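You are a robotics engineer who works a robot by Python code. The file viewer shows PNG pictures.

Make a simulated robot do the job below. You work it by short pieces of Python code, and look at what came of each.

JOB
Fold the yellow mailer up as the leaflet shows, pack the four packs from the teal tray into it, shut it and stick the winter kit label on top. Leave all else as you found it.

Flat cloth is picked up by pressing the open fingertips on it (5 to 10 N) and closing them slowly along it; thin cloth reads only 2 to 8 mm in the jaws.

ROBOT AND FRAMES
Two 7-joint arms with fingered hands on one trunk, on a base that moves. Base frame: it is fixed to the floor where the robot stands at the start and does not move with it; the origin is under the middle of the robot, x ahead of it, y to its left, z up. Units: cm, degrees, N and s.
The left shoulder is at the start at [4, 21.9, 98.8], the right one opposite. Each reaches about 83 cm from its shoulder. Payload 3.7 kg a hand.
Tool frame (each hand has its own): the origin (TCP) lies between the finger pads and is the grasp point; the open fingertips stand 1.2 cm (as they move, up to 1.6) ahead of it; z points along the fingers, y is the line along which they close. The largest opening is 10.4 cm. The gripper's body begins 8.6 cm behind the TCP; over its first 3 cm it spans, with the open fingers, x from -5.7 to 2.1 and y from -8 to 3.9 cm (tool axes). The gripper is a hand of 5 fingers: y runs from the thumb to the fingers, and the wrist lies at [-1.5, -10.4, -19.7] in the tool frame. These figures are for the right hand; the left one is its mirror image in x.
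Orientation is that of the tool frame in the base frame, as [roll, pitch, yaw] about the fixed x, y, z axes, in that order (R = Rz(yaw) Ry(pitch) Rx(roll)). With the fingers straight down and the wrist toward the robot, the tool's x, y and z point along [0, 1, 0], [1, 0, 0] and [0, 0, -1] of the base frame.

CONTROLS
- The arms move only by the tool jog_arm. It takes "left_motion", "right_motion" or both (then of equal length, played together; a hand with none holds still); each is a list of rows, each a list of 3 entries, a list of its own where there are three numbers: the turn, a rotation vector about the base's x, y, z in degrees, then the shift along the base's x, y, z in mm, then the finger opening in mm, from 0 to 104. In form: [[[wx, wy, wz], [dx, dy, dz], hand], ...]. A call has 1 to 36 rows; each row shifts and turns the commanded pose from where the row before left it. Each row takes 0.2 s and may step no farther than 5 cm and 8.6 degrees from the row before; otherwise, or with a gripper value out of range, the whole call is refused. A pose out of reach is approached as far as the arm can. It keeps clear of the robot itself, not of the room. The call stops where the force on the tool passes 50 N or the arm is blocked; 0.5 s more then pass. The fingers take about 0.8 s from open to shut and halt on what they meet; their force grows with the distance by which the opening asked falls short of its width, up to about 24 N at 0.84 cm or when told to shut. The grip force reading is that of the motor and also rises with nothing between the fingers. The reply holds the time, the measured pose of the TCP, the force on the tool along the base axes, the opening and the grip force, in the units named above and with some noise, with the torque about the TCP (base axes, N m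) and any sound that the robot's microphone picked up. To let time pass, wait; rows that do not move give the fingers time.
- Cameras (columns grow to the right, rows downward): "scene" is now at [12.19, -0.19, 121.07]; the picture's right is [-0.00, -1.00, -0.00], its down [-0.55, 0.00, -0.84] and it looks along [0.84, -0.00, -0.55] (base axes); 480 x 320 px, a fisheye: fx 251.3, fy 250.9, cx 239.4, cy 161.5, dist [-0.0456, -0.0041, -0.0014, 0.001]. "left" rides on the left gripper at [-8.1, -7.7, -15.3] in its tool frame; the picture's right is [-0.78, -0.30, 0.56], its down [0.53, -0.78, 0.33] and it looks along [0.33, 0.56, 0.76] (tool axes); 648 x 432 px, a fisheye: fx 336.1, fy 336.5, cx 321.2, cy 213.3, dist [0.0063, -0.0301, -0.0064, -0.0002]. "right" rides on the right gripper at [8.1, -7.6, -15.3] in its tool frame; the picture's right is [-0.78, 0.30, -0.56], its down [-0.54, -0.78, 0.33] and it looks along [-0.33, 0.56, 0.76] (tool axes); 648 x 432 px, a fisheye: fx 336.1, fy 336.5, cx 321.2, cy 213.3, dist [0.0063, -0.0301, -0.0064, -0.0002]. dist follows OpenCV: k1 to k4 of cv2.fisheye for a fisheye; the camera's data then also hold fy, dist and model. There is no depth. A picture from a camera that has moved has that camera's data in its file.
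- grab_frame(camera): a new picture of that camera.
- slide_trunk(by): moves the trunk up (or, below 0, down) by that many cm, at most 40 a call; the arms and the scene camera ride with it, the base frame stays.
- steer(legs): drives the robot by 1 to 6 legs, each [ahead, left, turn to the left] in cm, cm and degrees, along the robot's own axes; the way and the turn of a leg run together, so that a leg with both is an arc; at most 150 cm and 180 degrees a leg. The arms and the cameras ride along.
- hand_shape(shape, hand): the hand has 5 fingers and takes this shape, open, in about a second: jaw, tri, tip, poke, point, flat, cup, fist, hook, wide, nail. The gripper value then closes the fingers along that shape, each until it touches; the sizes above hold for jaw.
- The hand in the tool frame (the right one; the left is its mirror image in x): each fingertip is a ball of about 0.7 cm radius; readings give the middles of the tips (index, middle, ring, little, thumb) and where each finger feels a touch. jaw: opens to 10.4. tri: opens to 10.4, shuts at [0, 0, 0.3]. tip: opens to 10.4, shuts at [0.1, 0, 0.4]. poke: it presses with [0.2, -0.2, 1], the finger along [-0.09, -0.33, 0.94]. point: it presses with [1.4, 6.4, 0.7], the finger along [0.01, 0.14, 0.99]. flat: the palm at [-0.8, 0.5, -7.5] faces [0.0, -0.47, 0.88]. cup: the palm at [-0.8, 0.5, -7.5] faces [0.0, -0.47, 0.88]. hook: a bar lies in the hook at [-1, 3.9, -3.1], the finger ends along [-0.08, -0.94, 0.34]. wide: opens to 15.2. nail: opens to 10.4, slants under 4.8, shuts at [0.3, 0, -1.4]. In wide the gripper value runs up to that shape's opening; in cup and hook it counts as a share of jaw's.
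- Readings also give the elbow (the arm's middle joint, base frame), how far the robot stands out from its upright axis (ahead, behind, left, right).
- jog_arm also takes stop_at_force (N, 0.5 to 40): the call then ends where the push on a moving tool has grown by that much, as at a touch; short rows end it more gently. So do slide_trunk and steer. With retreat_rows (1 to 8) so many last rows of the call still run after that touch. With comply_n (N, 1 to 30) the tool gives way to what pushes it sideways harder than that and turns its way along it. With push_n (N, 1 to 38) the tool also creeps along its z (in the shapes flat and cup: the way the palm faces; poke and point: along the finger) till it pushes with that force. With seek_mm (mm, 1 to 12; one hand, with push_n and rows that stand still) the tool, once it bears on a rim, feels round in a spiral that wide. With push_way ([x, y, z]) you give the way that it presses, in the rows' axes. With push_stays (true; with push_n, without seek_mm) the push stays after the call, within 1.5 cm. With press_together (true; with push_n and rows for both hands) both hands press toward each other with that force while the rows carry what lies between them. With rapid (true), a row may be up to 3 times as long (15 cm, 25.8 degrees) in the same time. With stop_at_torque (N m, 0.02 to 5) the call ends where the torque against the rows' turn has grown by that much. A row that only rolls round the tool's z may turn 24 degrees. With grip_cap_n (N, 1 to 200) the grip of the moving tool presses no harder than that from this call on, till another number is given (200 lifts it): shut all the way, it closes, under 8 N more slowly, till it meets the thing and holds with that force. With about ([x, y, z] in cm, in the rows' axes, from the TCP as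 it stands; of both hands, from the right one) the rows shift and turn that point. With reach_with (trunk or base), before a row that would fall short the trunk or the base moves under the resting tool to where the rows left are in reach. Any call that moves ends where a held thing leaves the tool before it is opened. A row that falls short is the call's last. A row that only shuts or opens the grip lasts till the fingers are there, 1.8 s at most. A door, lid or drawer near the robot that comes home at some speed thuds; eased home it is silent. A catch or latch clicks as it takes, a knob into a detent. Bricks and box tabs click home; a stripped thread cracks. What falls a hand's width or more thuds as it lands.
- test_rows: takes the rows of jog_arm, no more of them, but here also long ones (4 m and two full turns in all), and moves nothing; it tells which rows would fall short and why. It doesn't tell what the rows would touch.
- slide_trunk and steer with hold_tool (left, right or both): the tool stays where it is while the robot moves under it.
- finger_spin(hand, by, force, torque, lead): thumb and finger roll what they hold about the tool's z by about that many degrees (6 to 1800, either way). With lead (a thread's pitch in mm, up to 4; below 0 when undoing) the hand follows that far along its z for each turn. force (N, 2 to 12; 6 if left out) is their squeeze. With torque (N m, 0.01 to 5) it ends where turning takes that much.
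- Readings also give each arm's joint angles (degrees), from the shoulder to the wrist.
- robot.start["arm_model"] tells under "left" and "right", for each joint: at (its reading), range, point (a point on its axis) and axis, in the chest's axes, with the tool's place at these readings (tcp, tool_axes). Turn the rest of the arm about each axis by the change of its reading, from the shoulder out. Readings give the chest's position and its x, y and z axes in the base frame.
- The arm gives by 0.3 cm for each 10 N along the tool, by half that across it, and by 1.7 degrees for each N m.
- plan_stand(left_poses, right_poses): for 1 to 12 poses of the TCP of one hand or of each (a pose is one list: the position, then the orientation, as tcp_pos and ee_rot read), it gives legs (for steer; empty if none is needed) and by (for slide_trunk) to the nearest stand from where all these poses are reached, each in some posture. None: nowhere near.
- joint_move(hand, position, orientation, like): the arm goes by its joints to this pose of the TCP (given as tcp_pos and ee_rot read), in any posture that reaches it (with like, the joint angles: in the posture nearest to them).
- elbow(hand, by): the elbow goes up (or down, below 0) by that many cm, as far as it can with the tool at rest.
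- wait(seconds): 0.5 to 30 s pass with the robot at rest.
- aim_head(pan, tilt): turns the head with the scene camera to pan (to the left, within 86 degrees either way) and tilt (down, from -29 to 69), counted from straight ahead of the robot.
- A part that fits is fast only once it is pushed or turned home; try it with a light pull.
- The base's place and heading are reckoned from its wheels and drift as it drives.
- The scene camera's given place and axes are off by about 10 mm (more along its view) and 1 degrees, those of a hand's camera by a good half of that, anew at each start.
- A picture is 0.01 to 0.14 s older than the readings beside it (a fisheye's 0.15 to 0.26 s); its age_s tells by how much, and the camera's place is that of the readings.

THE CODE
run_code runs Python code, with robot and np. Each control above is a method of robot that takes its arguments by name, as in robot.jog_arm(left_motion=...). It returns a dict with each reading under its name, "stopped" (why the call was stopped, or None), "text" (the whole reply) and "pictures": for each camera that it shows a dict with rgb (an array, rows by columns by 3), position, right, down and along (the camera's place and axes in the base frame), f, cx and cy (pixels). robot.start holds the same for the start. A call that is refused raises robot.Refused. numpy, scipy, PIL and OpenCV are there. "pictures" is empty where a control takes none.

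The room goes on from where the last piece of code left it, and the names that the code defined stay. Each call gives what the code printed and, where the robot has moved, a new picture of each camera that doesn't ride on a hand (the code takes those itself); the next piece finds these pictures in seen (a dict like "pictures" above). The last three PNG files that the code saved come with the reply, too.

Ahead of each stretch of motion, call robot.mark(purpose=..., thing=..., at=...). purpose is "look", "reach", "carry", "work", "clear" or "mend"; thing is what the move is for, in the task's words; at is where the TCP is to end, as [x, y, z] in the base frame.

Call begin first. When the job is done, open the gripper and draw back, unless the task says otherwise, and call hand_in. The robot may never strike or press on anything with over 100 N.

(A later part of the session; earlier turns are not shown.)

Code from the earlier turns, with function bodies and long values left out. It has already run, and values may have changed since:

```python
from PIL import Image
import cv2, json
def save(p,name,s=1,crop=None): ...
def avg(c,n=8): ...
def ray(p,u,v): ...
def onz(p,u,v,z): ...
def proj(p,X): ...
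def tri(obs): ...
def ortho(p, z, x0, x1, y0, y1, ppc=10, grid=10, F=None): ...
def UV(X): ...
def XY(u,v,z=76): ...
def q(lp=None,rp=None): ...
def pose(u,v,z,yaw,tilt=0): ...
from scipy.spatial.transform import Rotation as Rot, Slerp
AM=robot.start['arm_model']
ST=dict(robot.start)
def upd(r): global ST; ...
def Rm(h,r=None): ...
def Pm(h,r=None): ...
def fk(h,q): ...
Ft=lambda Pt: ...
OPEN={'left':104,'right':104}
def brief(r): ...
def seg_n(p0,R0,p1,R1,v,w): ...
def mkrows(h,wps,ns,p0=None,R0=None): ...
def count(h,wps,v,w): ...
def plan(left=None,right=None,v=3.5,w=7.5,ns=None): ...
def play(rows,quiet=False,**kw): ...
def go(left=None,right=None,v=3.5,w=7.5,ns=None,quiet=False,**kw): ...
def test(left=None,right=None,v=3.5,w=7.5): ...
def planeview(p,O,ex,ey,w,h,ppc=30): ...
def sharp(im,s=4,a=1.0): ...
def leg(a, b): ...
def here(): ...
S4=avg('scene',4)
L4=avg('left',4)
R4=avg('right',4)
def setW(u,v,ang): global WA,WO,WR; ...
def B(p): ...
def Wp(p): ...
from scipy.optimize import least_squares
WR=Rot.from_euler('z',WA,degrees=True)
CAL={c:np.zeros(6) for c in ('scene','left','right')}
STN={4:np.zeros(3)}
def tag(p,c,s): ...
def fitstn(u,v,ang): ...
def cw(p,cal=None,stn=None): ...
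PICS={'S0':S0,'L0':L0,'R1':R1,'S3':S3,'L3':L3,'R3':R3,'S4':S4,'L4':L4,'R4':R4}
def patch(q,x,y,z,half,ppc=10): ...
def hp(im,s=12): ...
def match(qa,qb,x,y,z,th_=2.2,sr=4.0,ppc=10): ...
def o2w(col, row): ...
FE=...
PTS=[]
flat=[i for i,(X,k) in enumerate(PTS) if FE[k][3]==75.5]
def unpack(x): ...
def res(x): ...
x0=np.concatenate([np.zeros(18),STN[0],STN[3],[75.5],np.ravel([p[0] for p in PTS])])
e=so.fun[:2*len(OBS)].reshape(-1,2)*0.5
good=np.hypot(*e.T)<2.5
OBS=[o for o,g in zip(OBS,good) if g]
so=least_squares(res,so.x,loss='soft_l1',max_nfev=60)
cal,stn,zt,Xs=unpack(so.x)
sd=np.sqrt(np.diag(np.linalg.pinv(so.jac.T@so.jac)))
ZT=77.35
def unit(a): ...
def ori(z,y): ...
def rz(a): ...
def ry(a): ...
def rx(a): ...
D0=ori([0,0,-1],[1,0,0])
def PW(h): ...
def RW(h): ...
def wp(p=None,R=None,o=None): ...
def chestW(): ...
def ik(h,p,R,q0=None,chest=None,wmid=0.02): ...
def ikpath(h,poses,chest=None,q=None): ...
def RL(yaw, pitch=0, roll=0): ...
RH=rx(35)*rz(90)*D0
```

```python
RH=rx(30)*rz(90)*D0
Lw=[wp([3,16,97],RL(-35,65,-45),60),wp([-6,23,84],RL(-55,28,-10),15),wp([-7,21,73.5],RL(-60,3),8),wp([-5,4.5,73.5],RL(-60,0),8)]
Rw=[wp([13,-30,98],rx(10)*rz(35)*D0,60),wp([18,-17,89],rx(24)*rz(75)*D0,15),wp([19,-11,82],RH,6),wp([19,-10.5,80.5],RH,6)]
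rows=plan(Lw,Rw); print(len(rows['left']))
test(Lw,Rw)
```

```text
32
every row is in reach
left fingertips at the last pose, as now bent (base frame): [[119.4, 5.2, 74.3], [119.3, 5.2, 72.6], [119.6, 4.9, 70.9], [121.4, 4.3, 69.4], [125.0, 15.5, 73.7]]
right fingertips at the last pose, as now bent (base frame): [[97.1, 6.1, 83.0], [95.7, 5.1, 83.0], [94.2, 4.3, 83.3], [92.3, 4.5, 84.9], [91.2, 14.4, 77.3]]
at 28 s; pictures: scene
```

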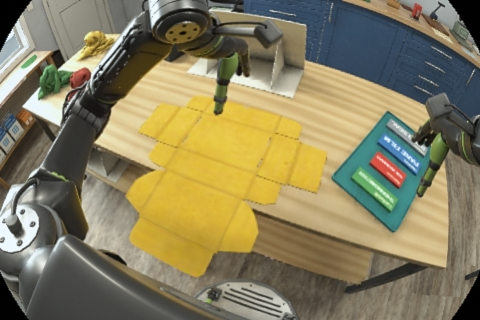

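```python
def mk(purpose,thing,p): robot.mark(purpose=purpose,thing=thing,at=[round(float(a),1) for a in B(p)])
def brief(r):
    s='t=%.1f stopped=%s'%(r['time'],r['stopped'])
    for h in ('left','right'):
        M=(WR.inv()*Rm(h,r)).as_matrix()
        s+='\n %s p=%s z=%s y=%s F=%s w=%s g=%s q=%s el=%s'%(h[0],Wp(r[h+'_tcp_pos']).round(2),M[:,2].round(2),M[:,1].round(2),WR.inv().apply(r[h+'_ft_force']).round(1),r[h+'_gripper_width'],r[h+'_finger_force'],np.round(r[h+'_joint angles']).astype(int),Wp(r[h+'_elbow']).round(0))
    known=('time','left_tcp','left_ee','left_ft_force','left_moment','left_grip','left_finger_f','left_shape','left_fingertips','left_joint','left_elbow','right_tcp','right_ee','right_ft_force','right_moment','right_grip','right_finger_f','right_shape','right_fingertips','right_joint','right_elbow','trunk travel','robot x','stands out','chest ','head pan')
    for l in r['text'].split('\n'):
        if not l.startswith(known) and 'joints allow' not in l: s+='\n ! '+l
    print(s)
def tips(h,r=None):
    r=r or ST; return Wp(Rm(h,r).apply(np.array(r[h+'_fingertips']))+Pm(h,r))
CUR=4; LOG=[]
def look(n=3,cams=('scene','left','right'),sv=True):
    global S,L,R_
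    out={}
    for c in cams:
        p=tag(avg(c,n),c,CUR); p['st']=ST; out[c]=p; LOG.append(p)
    S=out.get('scene'); L=out.get('left'); R_=out.get('right')
    if sv:
        for c,nm in zip(cams,'abc'): save(out[c],nm+'.png',3 if c=='scene' else 2)
    return out
mk('reach','yellow mailer: floor and back wall',[-7,21,73.5])
r=go(Lw[:3],Rw[:3],stop_at_force=None) if False else go(Lw[:3],Rw[:3])
print(tips('left').round(1),tips('right').round(1))
look();
```

```text
t=35.4 stopped=None
 l p=[-7.35 21.04 73.72] z=[ 0.5  -0.86 -0.05] y=[ 0.86  0.5  -0.  ] F=[-0.6 -0.1 -0.7] w=0.7 g=0.1 q=[  35   66 -139   62   86   99   96] el=[-24.  25. 102.]
 r p=[ 19.01 -11.15  81.73] z=[-0.    0.5  -0.87] y=[0.   0.87 0.5 ] F=[-0.7 -0.   0.4] w=0.55 g=0.0 q=[ 53   2 -53  52 103 -55 -73] el=[ -3. -47.  96.]
[[-6.1 21.2 74.3]
 [-6.2 21.3 72.6]
 [-6.4 21.8 71. ]
 [-6.8 23.  69.5]
 [-8.2 20.2 73.6]] [[ 18.4 -10.   81.8]
 [ 20.  -10.1  81.9]
 [ 21.6 -10.3  82.2]
 [ 23.3 -10.6  83.4]
 [ 19.  -11.9  80.9]]
at 35 s; pictures: scene, a.png, b.png, c.png
```

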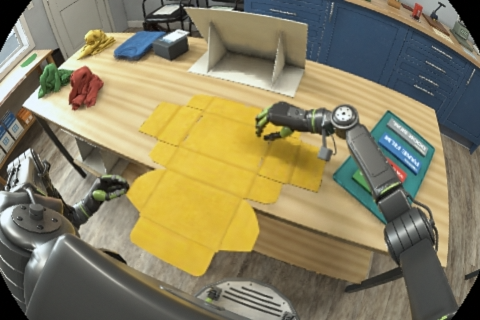

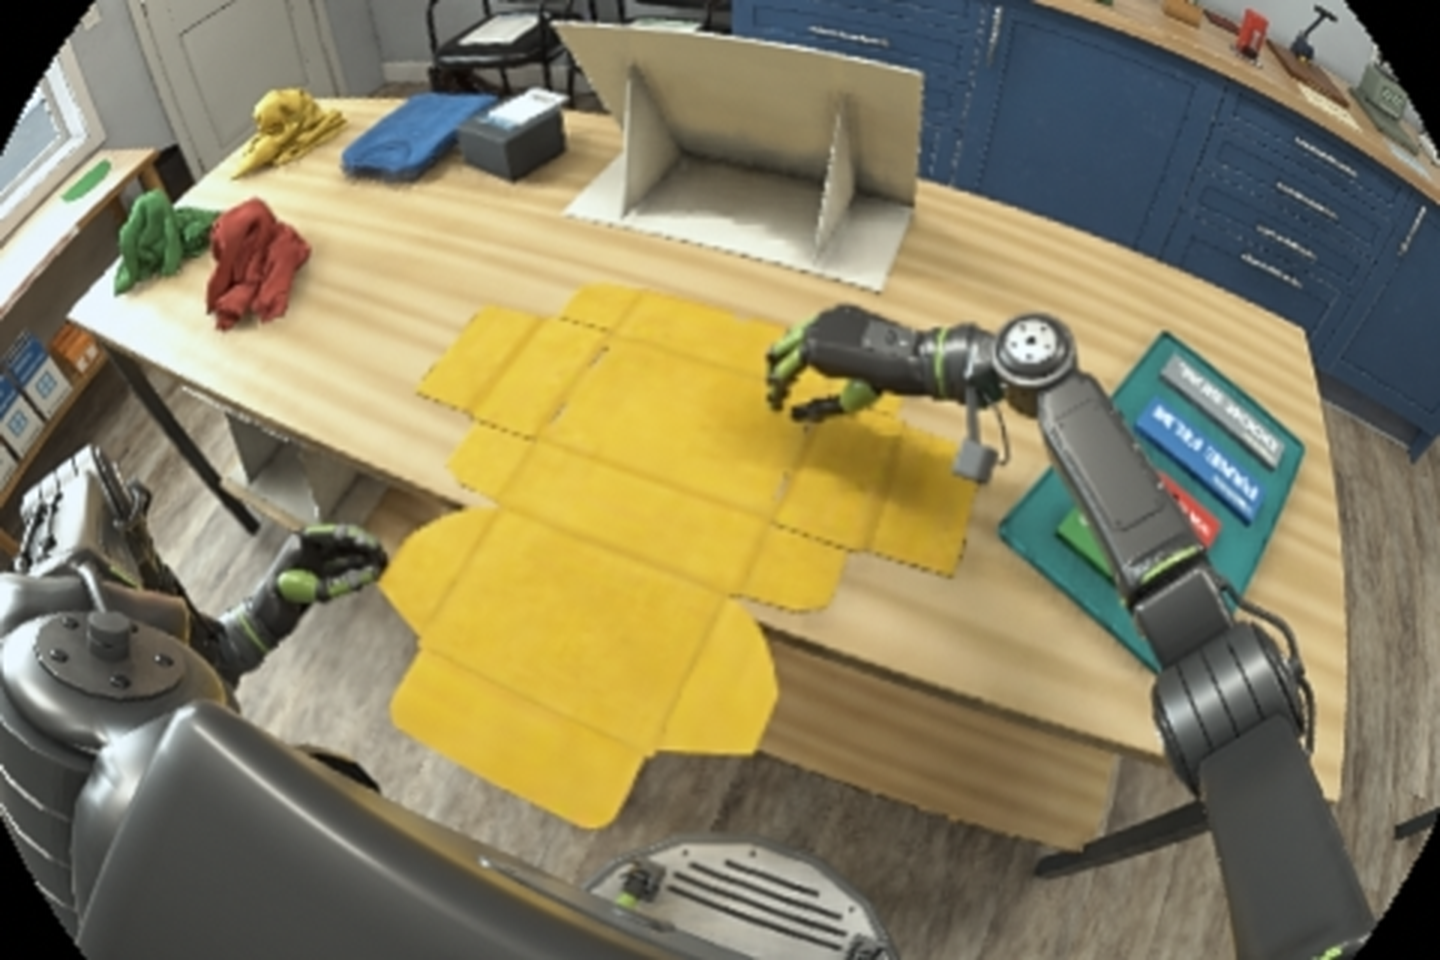

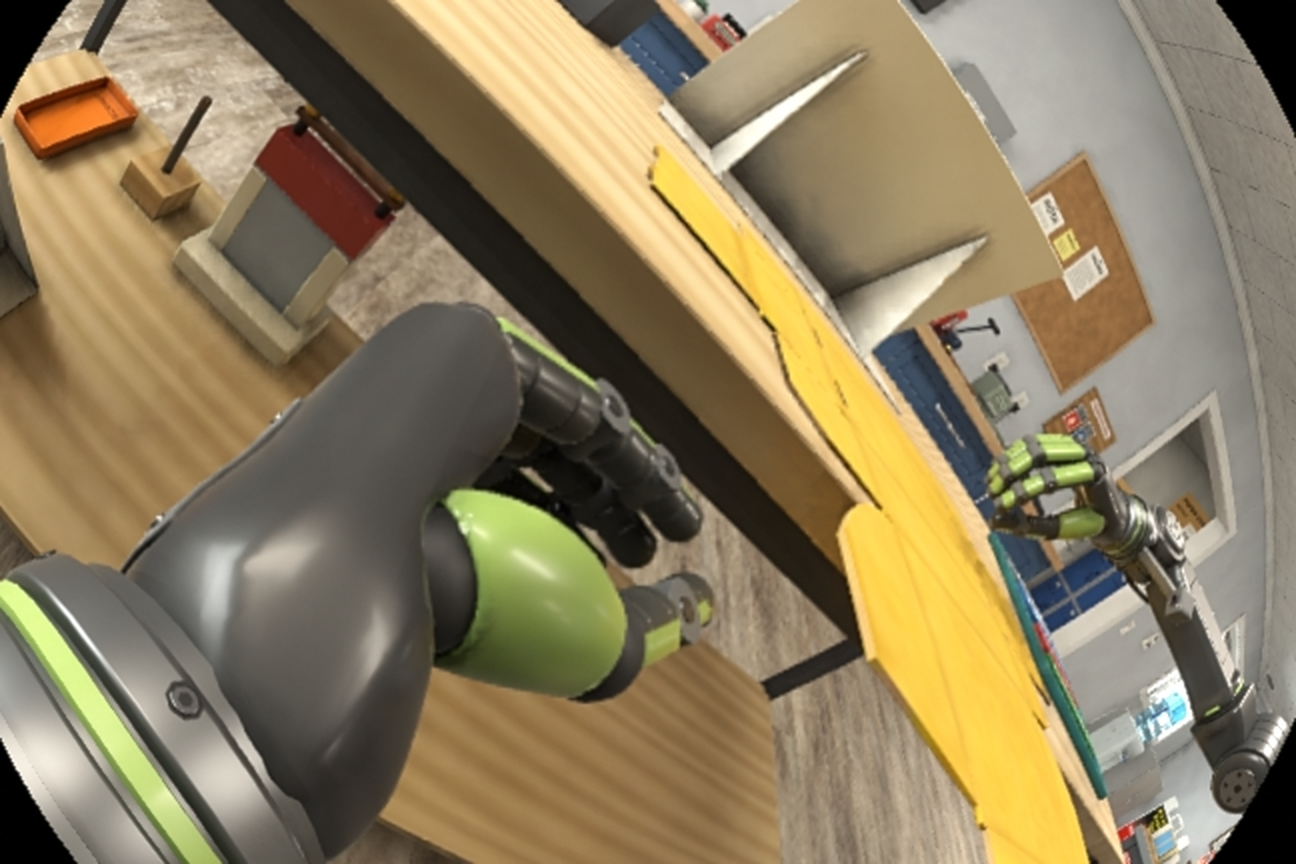

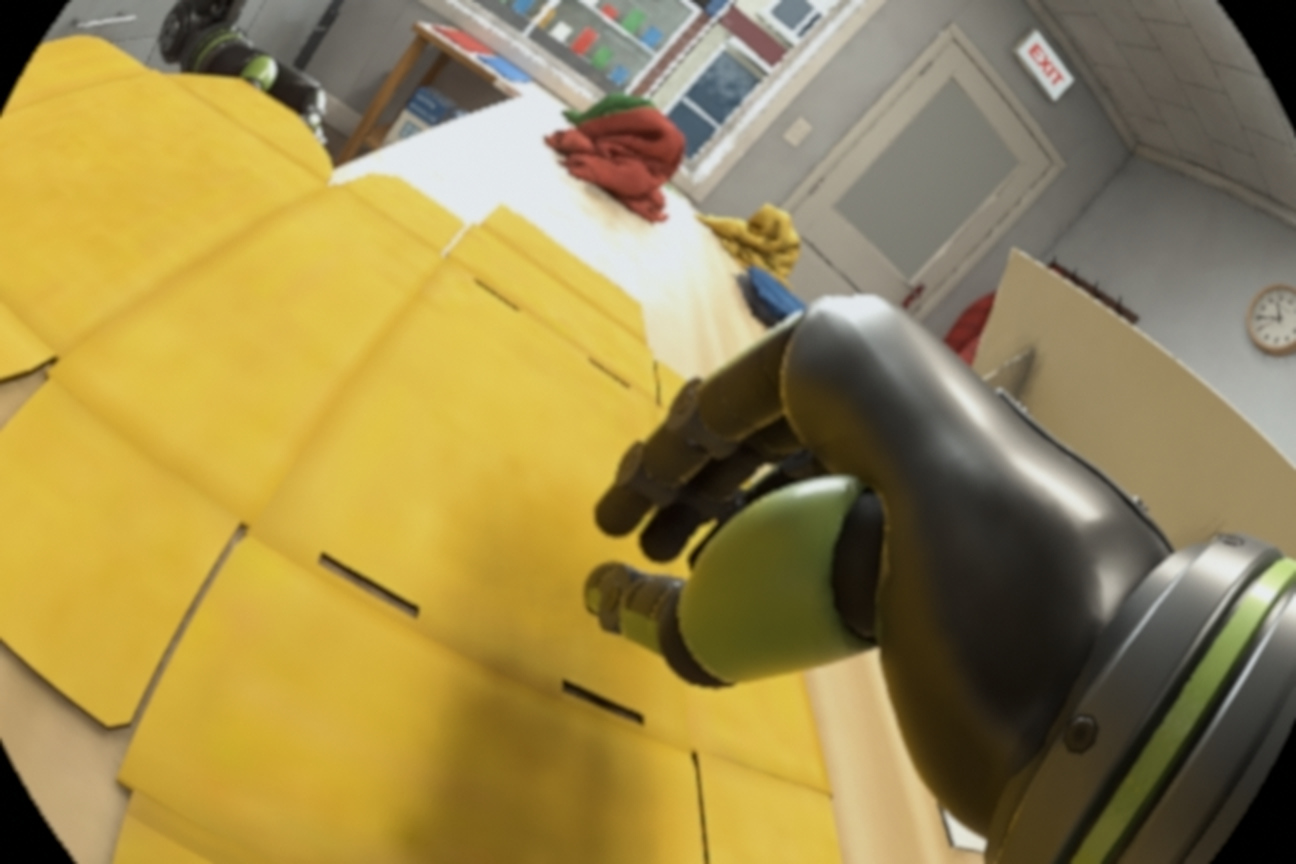

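```python
S5,L5,R5=S,L,R_
def vB(d): return [float(a) for a in WR.apply(np.asarray(d,float))]
def lin(h,d,n,o=None,rot=(0,0,0)):
    o=OPEN[h] if o is None else o
    return [[vB(np.array(rot,float)/n),vB(np.array(d,float)*10/n),float(o)] for _ in range(n)]
mk('reach','yellow mailer: hold its floor down',[19,-10.3,78.8])
r=play({'right':lin('right',[0,0.8,-1.8],3)+lin('right',[0,0,-2.2],11)},stop_at_force=2.5)
print(tips('right').round(2))
r=play({'right':lin('right',[0,0,0],5)},push_n=9,push_way=[0,0,-1],push_stays=True)
print(tips('right').round(2))
```

```text
t=38.3 stopped=stopped in row 11 (right hand): the force on the tool changed by as much as was asked; the commanded pose now lies on the row's line, as far along as the tool got
 l p=[-7.34 21.02 73.71] z=[ 0.5  -0.86 -0.05] y=[ 0.86  0.5  -0.  ] F=[-0.1 -0.2 -0.3] w=0.7 g=0.1 q=[  35   66 -139   62   86   99   96] el=[-24.  25. 102.]
 r p=[ 19.08 -10.12  79.17] z=[-0.    0.49 -0.87] y=[-0.    0.87  0.49] F=[-0.1 -0.   0.6] w=0.51 g=0.0 q=[ 52  -1 -52  45 103 -56 -80] el=[ -4. -45.  95.]
 ! right_touch: [-, -, -, -, [0.33, -1.49, 1.17]]
 ! stopped in row 11 (right hand): the force on the tool changed by as much as was asked; the commanded pose now lies on the row's line, as far along as the tool got
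[[ 18.46  -9.    79.28]
 [ 20.08  -9.07  79.37]
 [ 21.71  -9.22  79.65]
 [ 23.34  -9.5   80.84]
 [ 19.07 -10.84  78.42]]
t=39.8 stopped=None
 l p=[-7.38 21.01 73.75] z=[ 0.5  -0.86 -0.05] y=[ 0.86  0.5  -0.  ] F=[-0.7 -0.6  0.3] w=0.7 g=0.0 q=[  35   66 -139   61   86   99   96] el=[-23.  25. 101.]
 r p=[ 19.14 -10.36  78.87] z=[-0.    0.5  -0.87] y=[0.   0.87 0.5 ] F=[ 0.5 -2.3  9.7] w=0.58 g=0.0 q=[ 52  -2 -52  44 104 -56 -80] el=[ -4. -45.  95.]
 ! left_mean force: [0.01, 0.33, -0.03]
 ! right_mean force: [-1.01, 1.37, 6.77]
 ! right_still pressing with: 9
 ! right_touch: [-, -, -, -, [0.44, -1.07, 1.21]]
[[ 18.53  -9.25  78.98]
 [ 20.15  -9.32  79.07]
 [ 21.77  -9.48  79.35]
 [ 23.4   -9.77  80.55]
 [ 19.13 -11.09  78.27]]
at 40 s; pictures: scene
```

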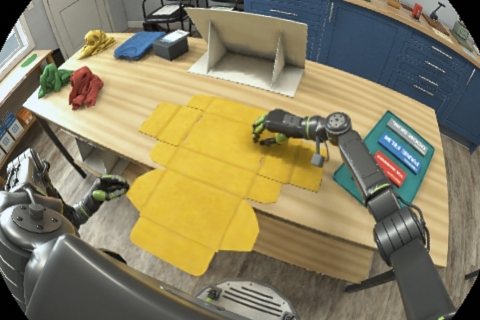

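```python
def arcp(t,r,d,y=4.5,hx=9.05,hz=77.3):
    t=np.radians(t); return [hx-r*np.cos(t)-d*np.sin(t),y,hz+r*np.sin(t)-d*np.cos(t)]
A=[wp([-5,4.5,73.5],RL(-60,0),8),wp(arcp(10,13.5,2.0),RL(-59,0)),wp(arcp(22,13,1.8),RL(-56,0)),wp(arcp(36,12.5,1.6),RL(-52,2)),wp(arcp(50,12,1.5),RL(-47,5))]
A2=[wp(arcp(65,11.5,1.4),RL(-41,9)),wp(arcp(80,11,1.3),RL(-35,13)),wp(arcp(95,11,1.2),RL(-30,19)),wp(arcp(110,11,1.2),RL(-25,25))]
test(A+A2)
```

```text
every row is in reach
left fingertips at the last pose, as now bent (base frame): [[107.6, 0.1, 88.4], [108.3, 0.2, 86.9], [109.3, 0.2, 85.6], [111.1, 0.3, 84.6], [107.6, 2.5, 87.9]]
at 40 s; pictures: scene
```

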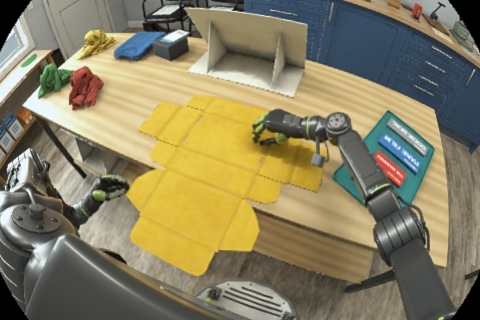

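```python
mk('work','yellow mailer: fold the back wall up',arcp(110,11,1.2))
r=go(A,ns=[6,3,3,3,3])
look();
```

```text
t=43.9 stopped=None
 l p=[ 0.17  4.51 85.47] z=[ 0.68 -0.73 -0.09] y=[ 0.73  0.68 -0.01] F=[-2.4  0.8 -1.3] w=0.67 g=0.0 q=[  37   85 -110  122   96   68   51] el=[-28.  28. 110.]
 r p=[ 19.15 -10.09  79.17] z=[ 0.    0.5  -0.87] y=[-0.    0.87  0.5 ] F=[2.4 2.9 9.2] w=0.7 g=0.1 q=[ 52  -1 -52  44 104 -56 -80] el=[ -4. -45.  95.]
 ! left_touch: [[-1.06, 1.72, 0.64], -, -, -, -]
 ! right_still pressing with: 9
 ! right_touch: [-, -, -, -, [0.17, -1.35, 1.18]]
at 44 s; pictures: scene, a.png, b.png, c.png
```

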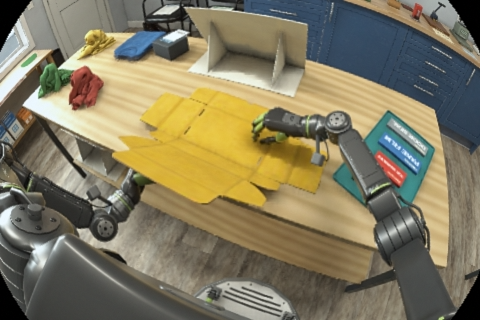

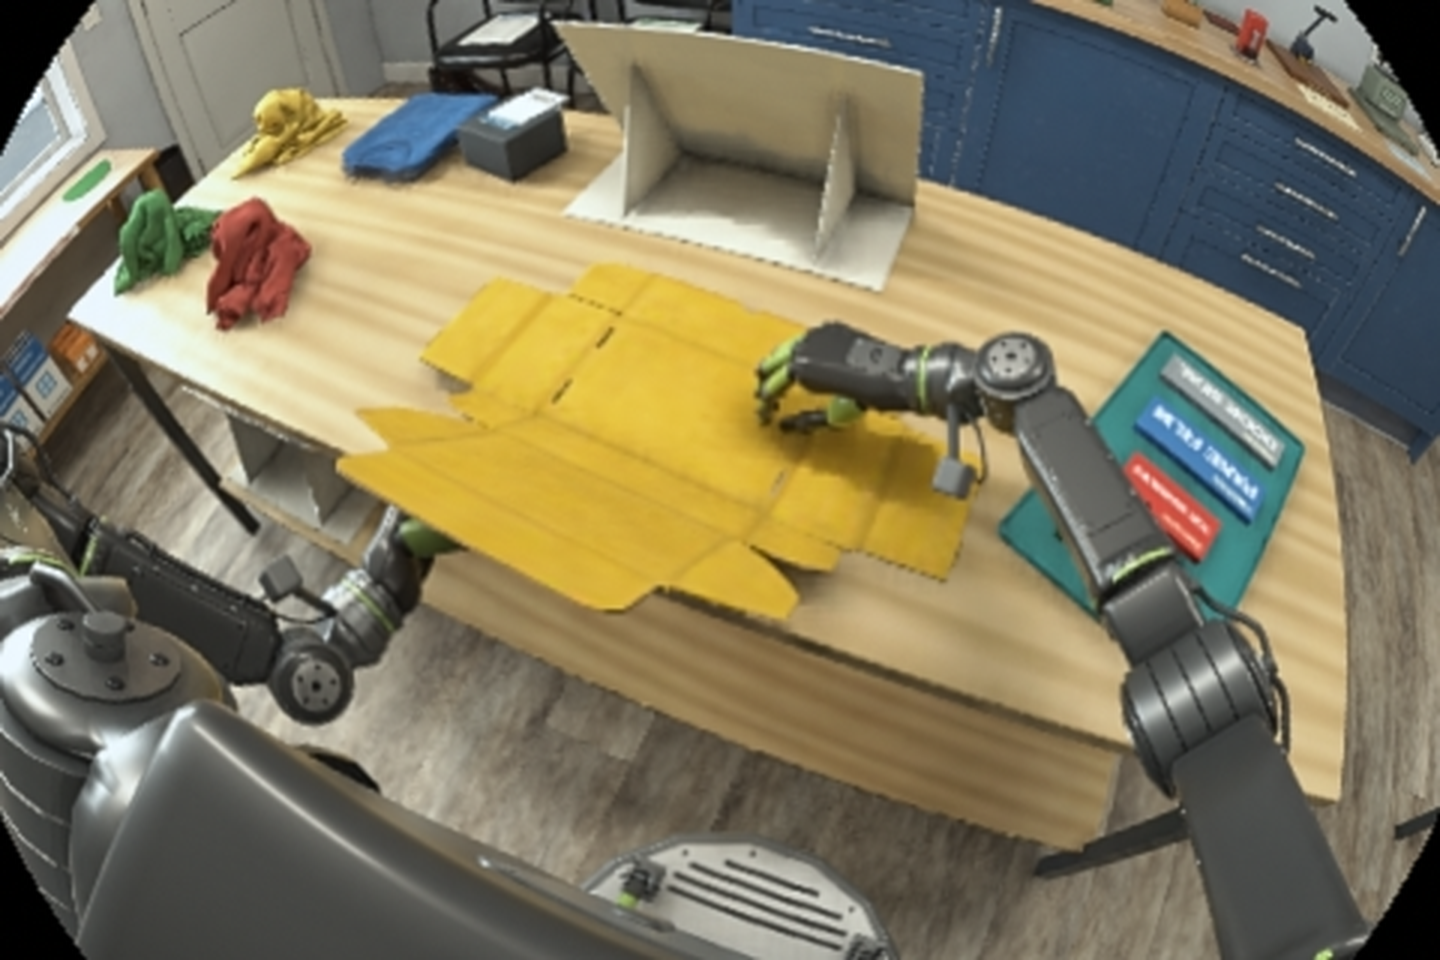

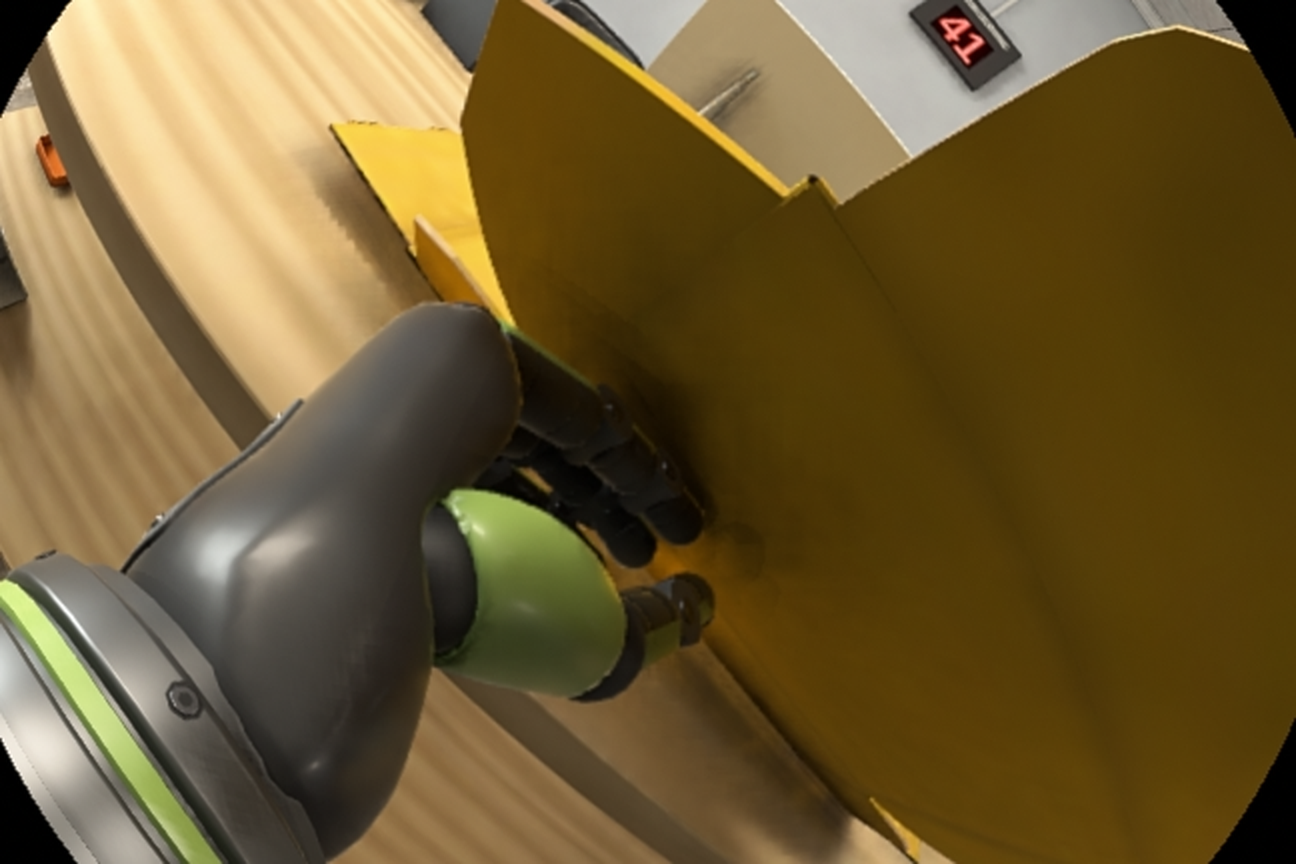

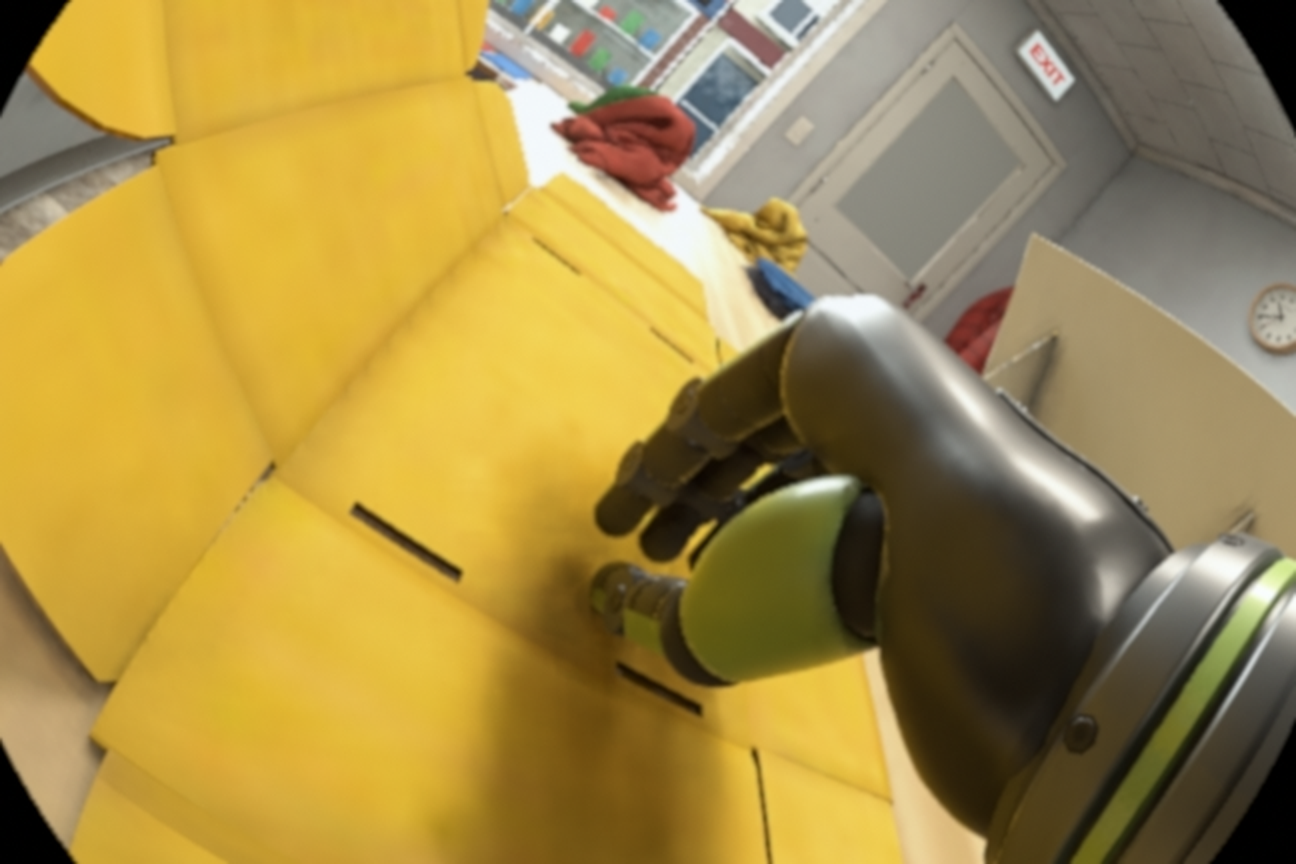

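```python
S6,L6,R6=S,L,R_
DIM=dict(fx=12.0,fy=7.58,hf=7.7,hb=7.85,wx=11.7,lid=14.9,lx=10.85,tk=7.3,so=7.8,st=0.6,si=7.6)
ANG=['front','back','eFL','eFR','eBL','eBR','lid','tuck','dL','dR','soL','stL','siL','soR','stR','siR']
def newstate(**k):
    s=dict(x=16.6,y=-2.0,z=77.25,yaw=90.3,rx=0,ry=0); s.update({a:0. for a in ANG}); s.update(k); return s
def model(s,D=DIM):
    # returns {panel:(origin,e_along_hinge,e_out,normal(inside),polygon 3D)}
    Rb=(rz(s['yaw'])*rx(s['rx'])*ry(s['ry'])).as_matrix(); O=np.array([s['x'],s['y'],s['z']]); X,Y,Z=Rb.T
    P={}
    def add(n,o,a,out,nr,ang,poly):
        t=np.radians(ang); e=out*np.cos(t)+nr*np.sin(t); m=-out*np.sin(t)+nr*np.cos(t)
        P[n]=(o,a,e,m,np.array([o+a*p+e*q for p,q in poly])); return e,m
    add('floor',O,X,Y,Z,0,[(-D['fx'],-D['fy']),(D['fx'],-D['fy']),(D['fx'],D['fy']),(-D['fx'],D['fy'])])
    w=D['wx']; ear=[(0.3,0),(0.35,7.1),(6.0,7.2),(7.3,4.8),(7.5,0)]
    for n,sg,h,k in (('front',-1,D['hf'],'F'),('back',1,D['hb'],'B')):
        o=O+sg*Y*D['fy']; e,m=add(n,o,X,sg*Y,Z,s[n],[(-w,0),(-w,h),(w,h),(w,0)])
        for sd,sx in (('L',-1),('R',1)): add('e'+k+sd,o+sx*X*w,e,sx*X,m,s['e'+k+sd],ear)
    o=o+e*D['hb']; l=D['lx']; e,m=add('lid',o,X,e,m,s['lid'],[(-l,0),(-l,D['lid']),(l,D['lid']),(l,0)])
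    for sd,sx in (('L',-1),('R',1)): add('d'+sd,o+sx*X*l,e,sx*X,m,s['d'+sd],[(0.15,0),(0.6,1.6),(1.6,3.0),(4,5.3),(6.5,6.9),(11.9,6.9),(14.4,0)])
    t=D['tk']; add('tuck',o+e*D['lid'],X,e,m,s['tuck'],[(-10.55,0),(-10.5,t-1.6),(-10,t-.5),(-8.9,t),(8.9,t),(10,t-.5),(10.5,t-1.6),(10.55,0)])
    for sd,sx in (('L',-1),('R',1)):
        o=O+sx*X*D['fx']; e,m=add('so'+sd,o,Y,sx*X,Z,s['so'+sd],[(-7.75,0),(-7.75,D['so']),(7.75,D['so']),(7.75,0)])
        o=o+e*D['so']; e,m=add('st'+sd,o,Y,e,m,s['st'+sd],[(-7.25,0),(-7.25,D['st']),(7.25,D['st']),(7.25,0)])
        o=o+e*D['st']; e,m=add('si'+sd,o,Y,e,m,s['si'+sd],[(-7.25,0),(-7.1,D['si']),(7.1,D['si']),(7.25,0)])
    return P
SLOT={'sLF0':(-11.4,-5.6),'sLF1':(-11.4,-2.5),'sLB1':(-11.4,2.5),'sLB0':(-11.4,5.6),'sRF0':(11.4,-5.6),'sRF1':(11.4,-2.5),'sRB1':(11.4,2.5),'sRB0':(11.4,5.6)}
def kp(P,n):
    if isinstance(n,str):
        o,a,e,m,_=P['floor']; return o+a*SLOT[n][0]+e*SLOT[n][1]+m*0.1
    if len(n)==2: return P[n[0]][4][n[1]]
    o,a,e,m,_=P[n[0]]; return o+a*n[1]+e*n[2]
def fit(s0,obs,free,prior=None,quiet=False):
    # obs: (picture, keypoint, u, v) in the enlarged picture (scene x3, hands x2)
    Q={id(p):cw(p) for p,*_ in obs}
    def f(x):
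        s=dict(s0); s.update(zip(free,x)); P=model(s); e=[]
        for p,n,u,v in obs:
            k=3 if p['cam']=='scene' else 2; q=Q[id(p)]; X=kp(P,n)
            d=np.linalg.norm(X-q['position'])/q['f']; sg=np.hypot(0.7,0.15/d)
            e.append((proj(q,X)-[(u+.5)/k-.5,(v+.5)/k-.5])/sg)
        pr=[(s[k]-s0[k])/(prior or {}).get(k,60.) for k in free]
        return np.concatenate([np.ravel(e),pr])
    so=least_squares(f,[s0[k] for k in free],loss='soft_l1'); s=dict(s0); s.update(zip(free,so.x))
    if not quiet:
        print({k:round(float(s[k]),1) for k in free}); print('res',np.hypot(*so.fun[:2*len(obs)].reshape(-1,2).T).round(1))
    return s
def overlay(p,s,name=None,k=None,crop=None,only=None,lab=False):
    k=k or (3 if p['cam']=='scene' else 2); q=cw(p)
    im=np.array(Image.fromarray(p['rgb']).resize((p['rgb'].shape[1]*k,p['rgb'].shape[0]*k),Image.LANCZOS))
    for n,(o,a,e,m,poly) in model(s).items():
        if only and n not in only: continue
        pts=np.concatenate([np.linspace(poly[i],poly[(i+1)%len(poly)],10) for i in range(len(poly))])
        if ((pts-q['position'])@q['along']).min()<-3: continue
        uv=(proj(q,pts)+.5)*k-.5
        cv2.polylines(im,[(uv*8).astype(np.int32)],True,(255,0,0) if n[0] in 'ed' else (0,0,255),1,cv2.LINE_AA,3)
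    if name: save(im,name,1,crop)
    return im
s=fit(newstate(back=40),[(R6,'sLB0',354,508),(R6,'sLB1',459,576),(R6,'sLF1',620,665),(R6,'sLF0',699,709),(R6,'sRB0',533,238),(R6,'sRB1',579,273),(R6,'sRF1',651,328),(R6,'sRF0',692,361),
 (R6,('soL',2),91,738),(R6,('back',1),157,152),(R6,('back',2),478,80),(R6,('eBL',1),108,682),(S6,('siR',2),420,358),(S6,('siR',1),494,278),(S6,('siL',2),946,579),(S6,('dL',5),797,597),(S6,('dL',4),786,617),(S6,('tuck',0),657,588),(L6,('lid',2),815,180),(L6,('siR',2),330,125)],
 ['x','y','z','yaw','rx','ry','back','lid','soL','soR'])
overlay(S6,s,'a.png');overlay(L6,s,'b.png');overlay(R6,s,'c.png');
```

```text
{'x': 18.8, 'y': -2.1, 'z': 77.4, 'yaw': 86.5, 'rx': 1.0, 'ry': -3.9, 'back': 40.2, 'lid': 6.7, 'soL': 1.0, 'soR': -0.7}
res [ 0.7  0.8  1.2  0.7  0.4  0.3  0.3  0.1  1.2  0.7  2.6  0.8  3.5  5.
  0.5  2.6 13.   9.2  5.1  8.4]
at 44 s; pictures: a.png, b.png, c.png
```

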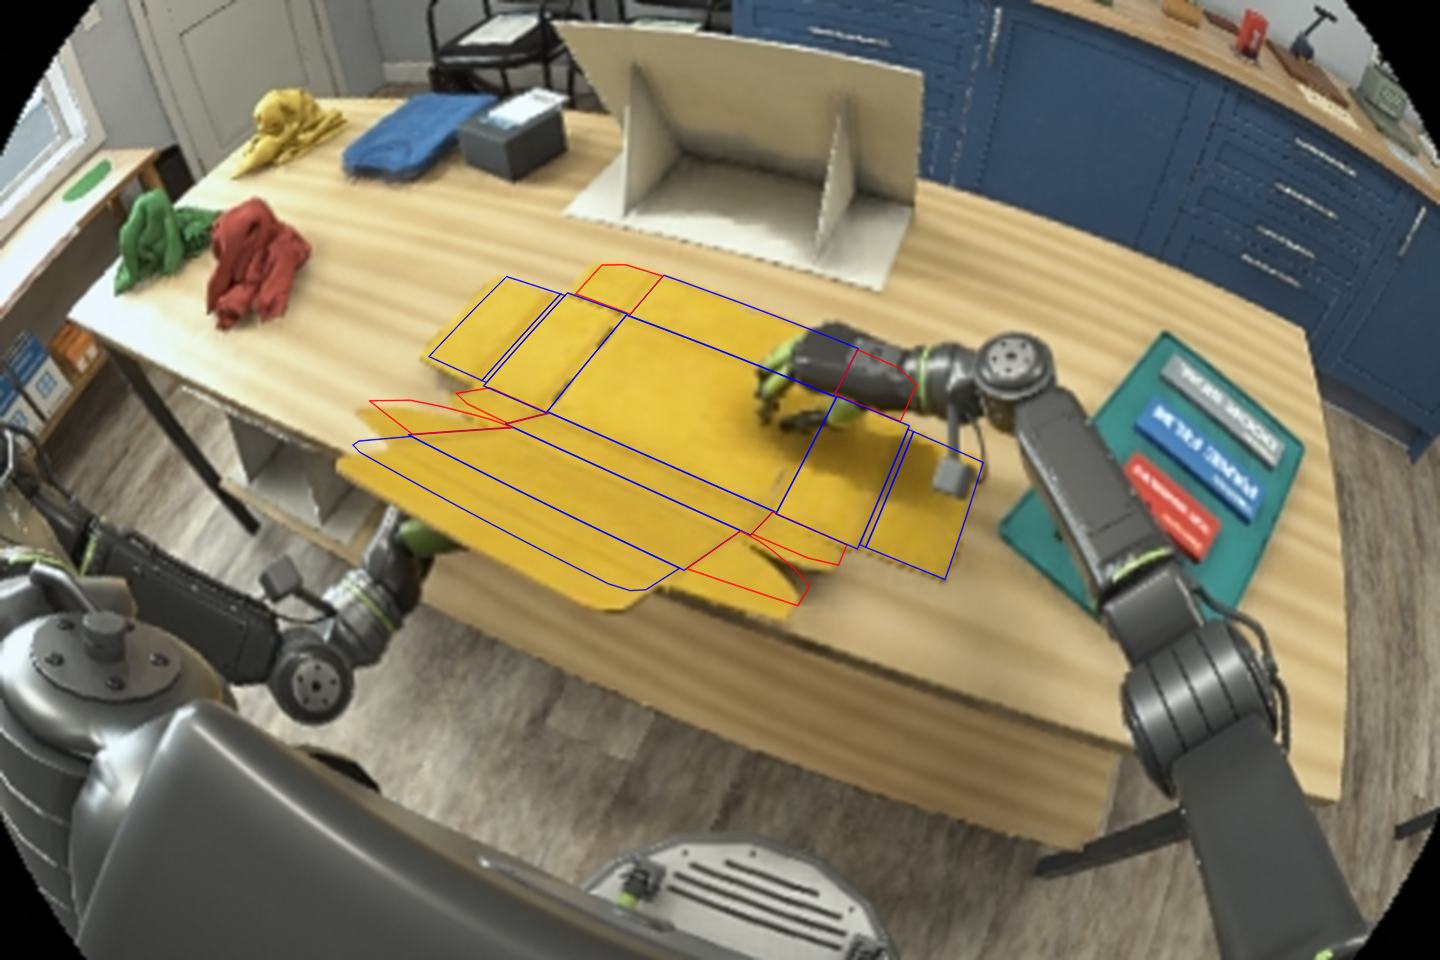

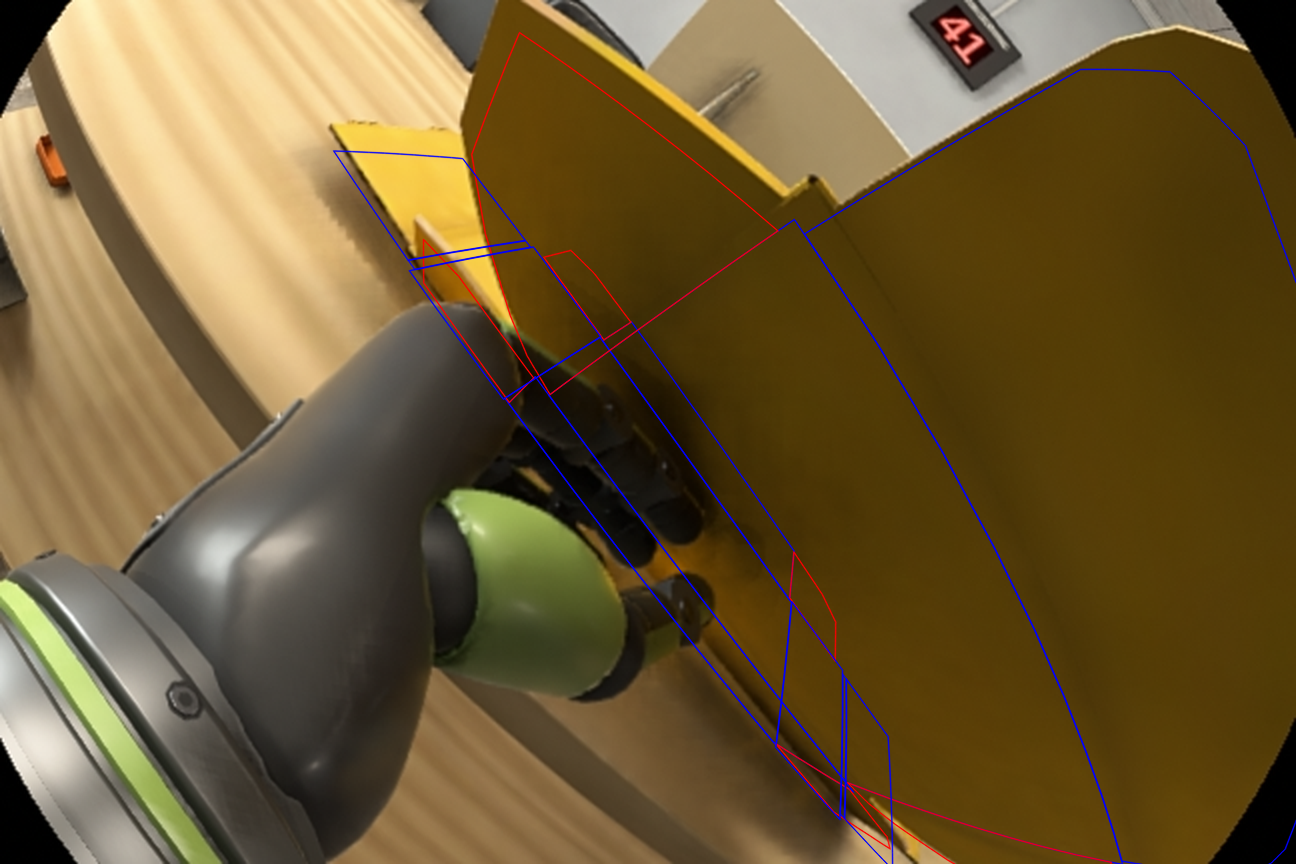

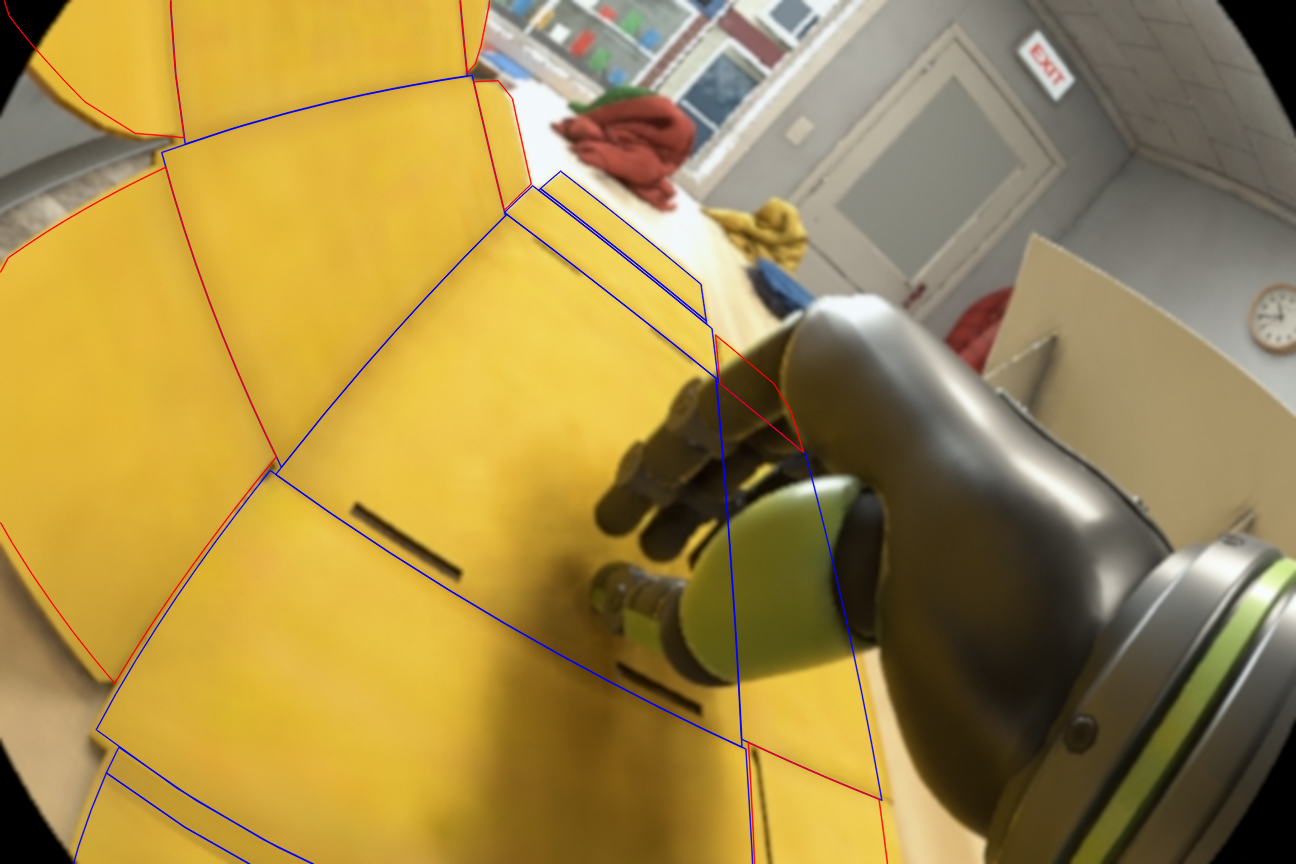

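```python
PICS.update(S5=S5,R5=R5,L5=L5,R6=R6,L6=L6,S6=S6)
FE2=[(24.3,-20.95),(23.48,-30.2),(9.36,-30.04),(9.0,-21.3),(20.6,-13.35),(12.5,-13.35),(0.94,-13.57),(8.7,-14),(24.4,-14),(2.0,-19.5),(31.1,-19.7),(31.6,-2),(20.8,9.4),(12.6,9.4),(9.78,26),(9.1,17),(2.75,16.1),(1.2,9.6),(-10.55,-19.3),(-13.6,-12.5),(-13.2,8.8),(-10.4,15.8),(-20.3,8.3),(-20.3,-11.5),(23.9,26),(31.2,15.9),(24.6,10),(42,-14.9),(42.5,26.85)]
OBS=[];PTS=[];flat=[]
names=['S0','L0','R1','S3','L3','R3','S4','L4','R4','S5','R5']
for x,y in FE2:
    best=None
    for ref in ('L4','S5','R4'):
        qa=cw(PICS[ref]); X=np.array([x,y,ZT]); ob=[(ref,proj(qa,X))]
        for n in names:
            if n==ref: continue
            p=PICS[n]; qb=cw(p); u=proj(qb,X); H,Wd=p['rgb'].shape[:2]
            if not(8<u[0]<Wd-8 and 8<u[1]<H-8): continue
            Y,m=match(qa,qb,x,y,ZT,2.0,1.5)
            if Y is not None and m>0.66: ob.append((n,proj(qb,Y)))
        if best is None or len(ob)>len(best)+1: best=ob
    if len(best)>1:
        for n,u in best: OBS.append((len(PTS),n,u))
        if x<40: flat.append(len(PTS))
        PTS.append([X,0])
for X in [(15.4,-33.54,78.06),(5.56,-53.92,77.6),(18.93,-42.46,78.7),(14.53,-50.27,78.7),(26.8,-47.05,78.7),(23.15,-53.9,78.7),(35.9,-49.4,78.7),(44.8,-52.2,78.7)]:
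    qa=cw(R4); X=np.array(X); ob=[('R4',proj(qa,X))]
    for n in names[:8]:
        p=PICS[n]; qb=cw(p); u=proj(qb,X); H,Wd=p['rgb'].shape[:2]
        if not(8<u[0]<Wd-8 and 8<u[1]<H-8): continue
        Y,m=match(qa,qb,*X,2.2,1.5)
        if Y is not None and m>0.66: ob.append((n,proj(qb,Y)))
    for n,u in ob: OBS.append((len(PTS),n,u))
    PTS.append([X,0])
def px(n,u,v):
    k=3 if PICS[n]['cam']=='scene' else 2; return np.array([(u+.5)/k-.5,(v+.5)/k-.5])
for m in [[('S5',921,72),('L5',1062,275),('R5',1014,248),('R6',1032,234),('S0',754,313)],[('S5',557,23),('L4',220,347),('S0',1103,267),('R1',985,214)],
          [('S5',838,97),('L5',985,238),('R5',1033,352),('R6',1055,337),('L4',527,88)],[('S5',632,66),('L5',864,55),('L4',325,293),('L6',757,72)],
          [('L5',868,658),('S5',380,586),('S4',379,585),('L3',563,107)][:3],[('L5',653,183),('S5',417,394),('L4',506,785)]]:
    X,e=tri([(cw(PICS[n]),*px(n,u,v)) for n,u,v in m]); print(X,np.round(e,1).tolist())
    for n,u,v in m: OBS.append((len(PTS),n,px(n,u,v)))
    PTS.append([X,0])
print(len(PTS),len(OBS),{n:sum(o[1]==n for o in OBS) for n in PICS})
def res(x):
    cal,stn,zt,Xs=unpack(x); Q={n:cw(p,cal,stn) for n,p in PICS.items()}
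    e=[(proj(Q[n],Xs[i])-u)/np.hypot(0.45,0.05*Q[n]['f']/np.linalg.norm(PTS[i][0]-Q[n]['position'])) for i,n,u in OBS]
    pr=[cal['scene']/[.7,.7,.7,.6,.6,1],cal['left']/[.5,.5,.5,.4,.4,.6],cal['right']/[.5,.5,.5,.4,.4,.6],(Xs[flat,2]-zt)/0.05,[(zt-77.35)/0.1]]
    return np.concatenate([np.ravel(e)]+pr)
x0=np.concatenate([CAL['scene'],CAL['left'],CAL['right'],STN[0],STN[3],[77.35],np.ravel([p[0] for p in PTS])])
so=least_squares(res,x0,loss='soft_l1',max_nfev=30)
e=so.fun[:2*len(OBS)].reshape(-1,2); good=np.hypot(*e.T)<4
print(good.sum(),len(good),[(o[0],o[1]) for o,g in zip(OBS,good) if not g]); OBS=[o for o,g in zip(OBS,good) if g]
so=least_squares(res,so.x,loss='soft_l1',max_nfev=30)
cal,stn,zt,Xs=unpack(so.x); print({k:v.round(2) for k,v in cal.items()},zt,np.sqrt(np.mean(so.fun[:2*len(OBS)]**2)))
sd=np.sqrt(np.diag(np.linalg.pinv(so.jac.T@so.jac)));print(sd[:25].round(2))
print((Xs-np.array([p[0] for p in PTS])).round(2)[:25])
```

```text
[30.55 -6.87 99.12] [[-42.9, 29.7], [4.6, 10.8], [64.9, 16.2], [79.1, 3.8], [-3.4, -6.6]]
[ 46.65  26.78 103.4 ] [[-0.8, 0.3], [-0.3, -1.9], [0.1, -0.5], [-1.7, 0.5]]
[38.36 -3.36 97.25] [[-18.8, 12.1], [10.6, 7.1], [50.3, 16.1], [58.9, 9.0], [-3.9, 52.6]]
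[48.41 18.39 98.05] [[-1.1, -1.4], [0.0, 2.8], [-3.9, 1.1], [-1.0, 3.8]]
[-10.32  15.65  77.52] [[0.0, -0.5], [0.1, -0.2], [-0.0, 0.3]]
[ 9.82 25.88 77.72] [[-0.6, 5.2], [-0.5, -0.9], [-1.0, 0.3]]
39 214 {'S0': 15, 'L0': 12, 'R1': 7, 'S3': 21, 'L3': 19, 'R3': 21, 'S4': 33, 'L4': 26, 'R4': 20, 'S5': 26, 'R5': 6, 'L5': 5, 'R6': 2, 'L6': 1, 'S6': 0}
199 214 [(4, 'R1'), (8, 'R5'), (12, 'R3'), (14, 'L4'), (14, 'S4'), (25, 'L0'), (25, 'L4'), (33, 'S5'), (33, 'L5'), (33, 'R6'), (33, 'S0'), (35, 'S5'), (35, 'R5'), (35, 'R6'), (35, 'L4')]
{'scene': array([ 0.27, -0.72,  0.33,  0.59, -1.02,  0.24]), 'left': array([ 0.01, -0.22, -0.07, -0.79, -0.24,  0.41]), 'right': array([-0.27,  0.65,  0.39,  0.4 ,  0.09, -0.05])} 76.99971699442327 0.8029650072813709
[0.1  0.15 0.08 0.19 0.15 0.12 0.11 0.1  0.11 0.12 0.13 0.11 0.12 0.11
 0.11 0.14 0.1  0.1  0.26 0.17 0.11 0.14 0.17 0.08 0.16]
[[ 1.13  0.63 -0.38]
 [ 1.17  0.52 -0.42]
 [ 1.    0.46 -0.37]
 [ 0.93  0.56 -0.35]
 [ 0.93  0.75 -0.29]
 [ 0.89  0.7  -0.32]
 [ 0.8   0.64 -0.33]
 [ 0.89  0.61 -0.34]
 [ 1.06  0.73 -0.34]
 [ 0.92  0.6  -0.41]
 [ 1.16  0.69 -0.37]
 [ 1.13  0.97 -0.35]
 [ 0.94  1.02 -0.35]
 [ 0.64  1.38 -0.36]
 [-0.08  0.47 -0.35]
 [ 0.45  0.76 -0.36]
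 [ 0.71  0.46 -0.33]
 [ 0.48  0.48 -0.35]
 [ 0.27  0.67 -0.35]
 [ 0.19  0.62 -0.35]
 [ 0.43  0.44 -0.33]
 [ 0.32  0.98 -0.35]
 [ 0.57  0.96 -0.37]
 [ 1.24  0.88 -0.3 ]
 [ 0.62  1.39 -0.58]]
at 44 s; pictures: none, as the robot has not moved
```

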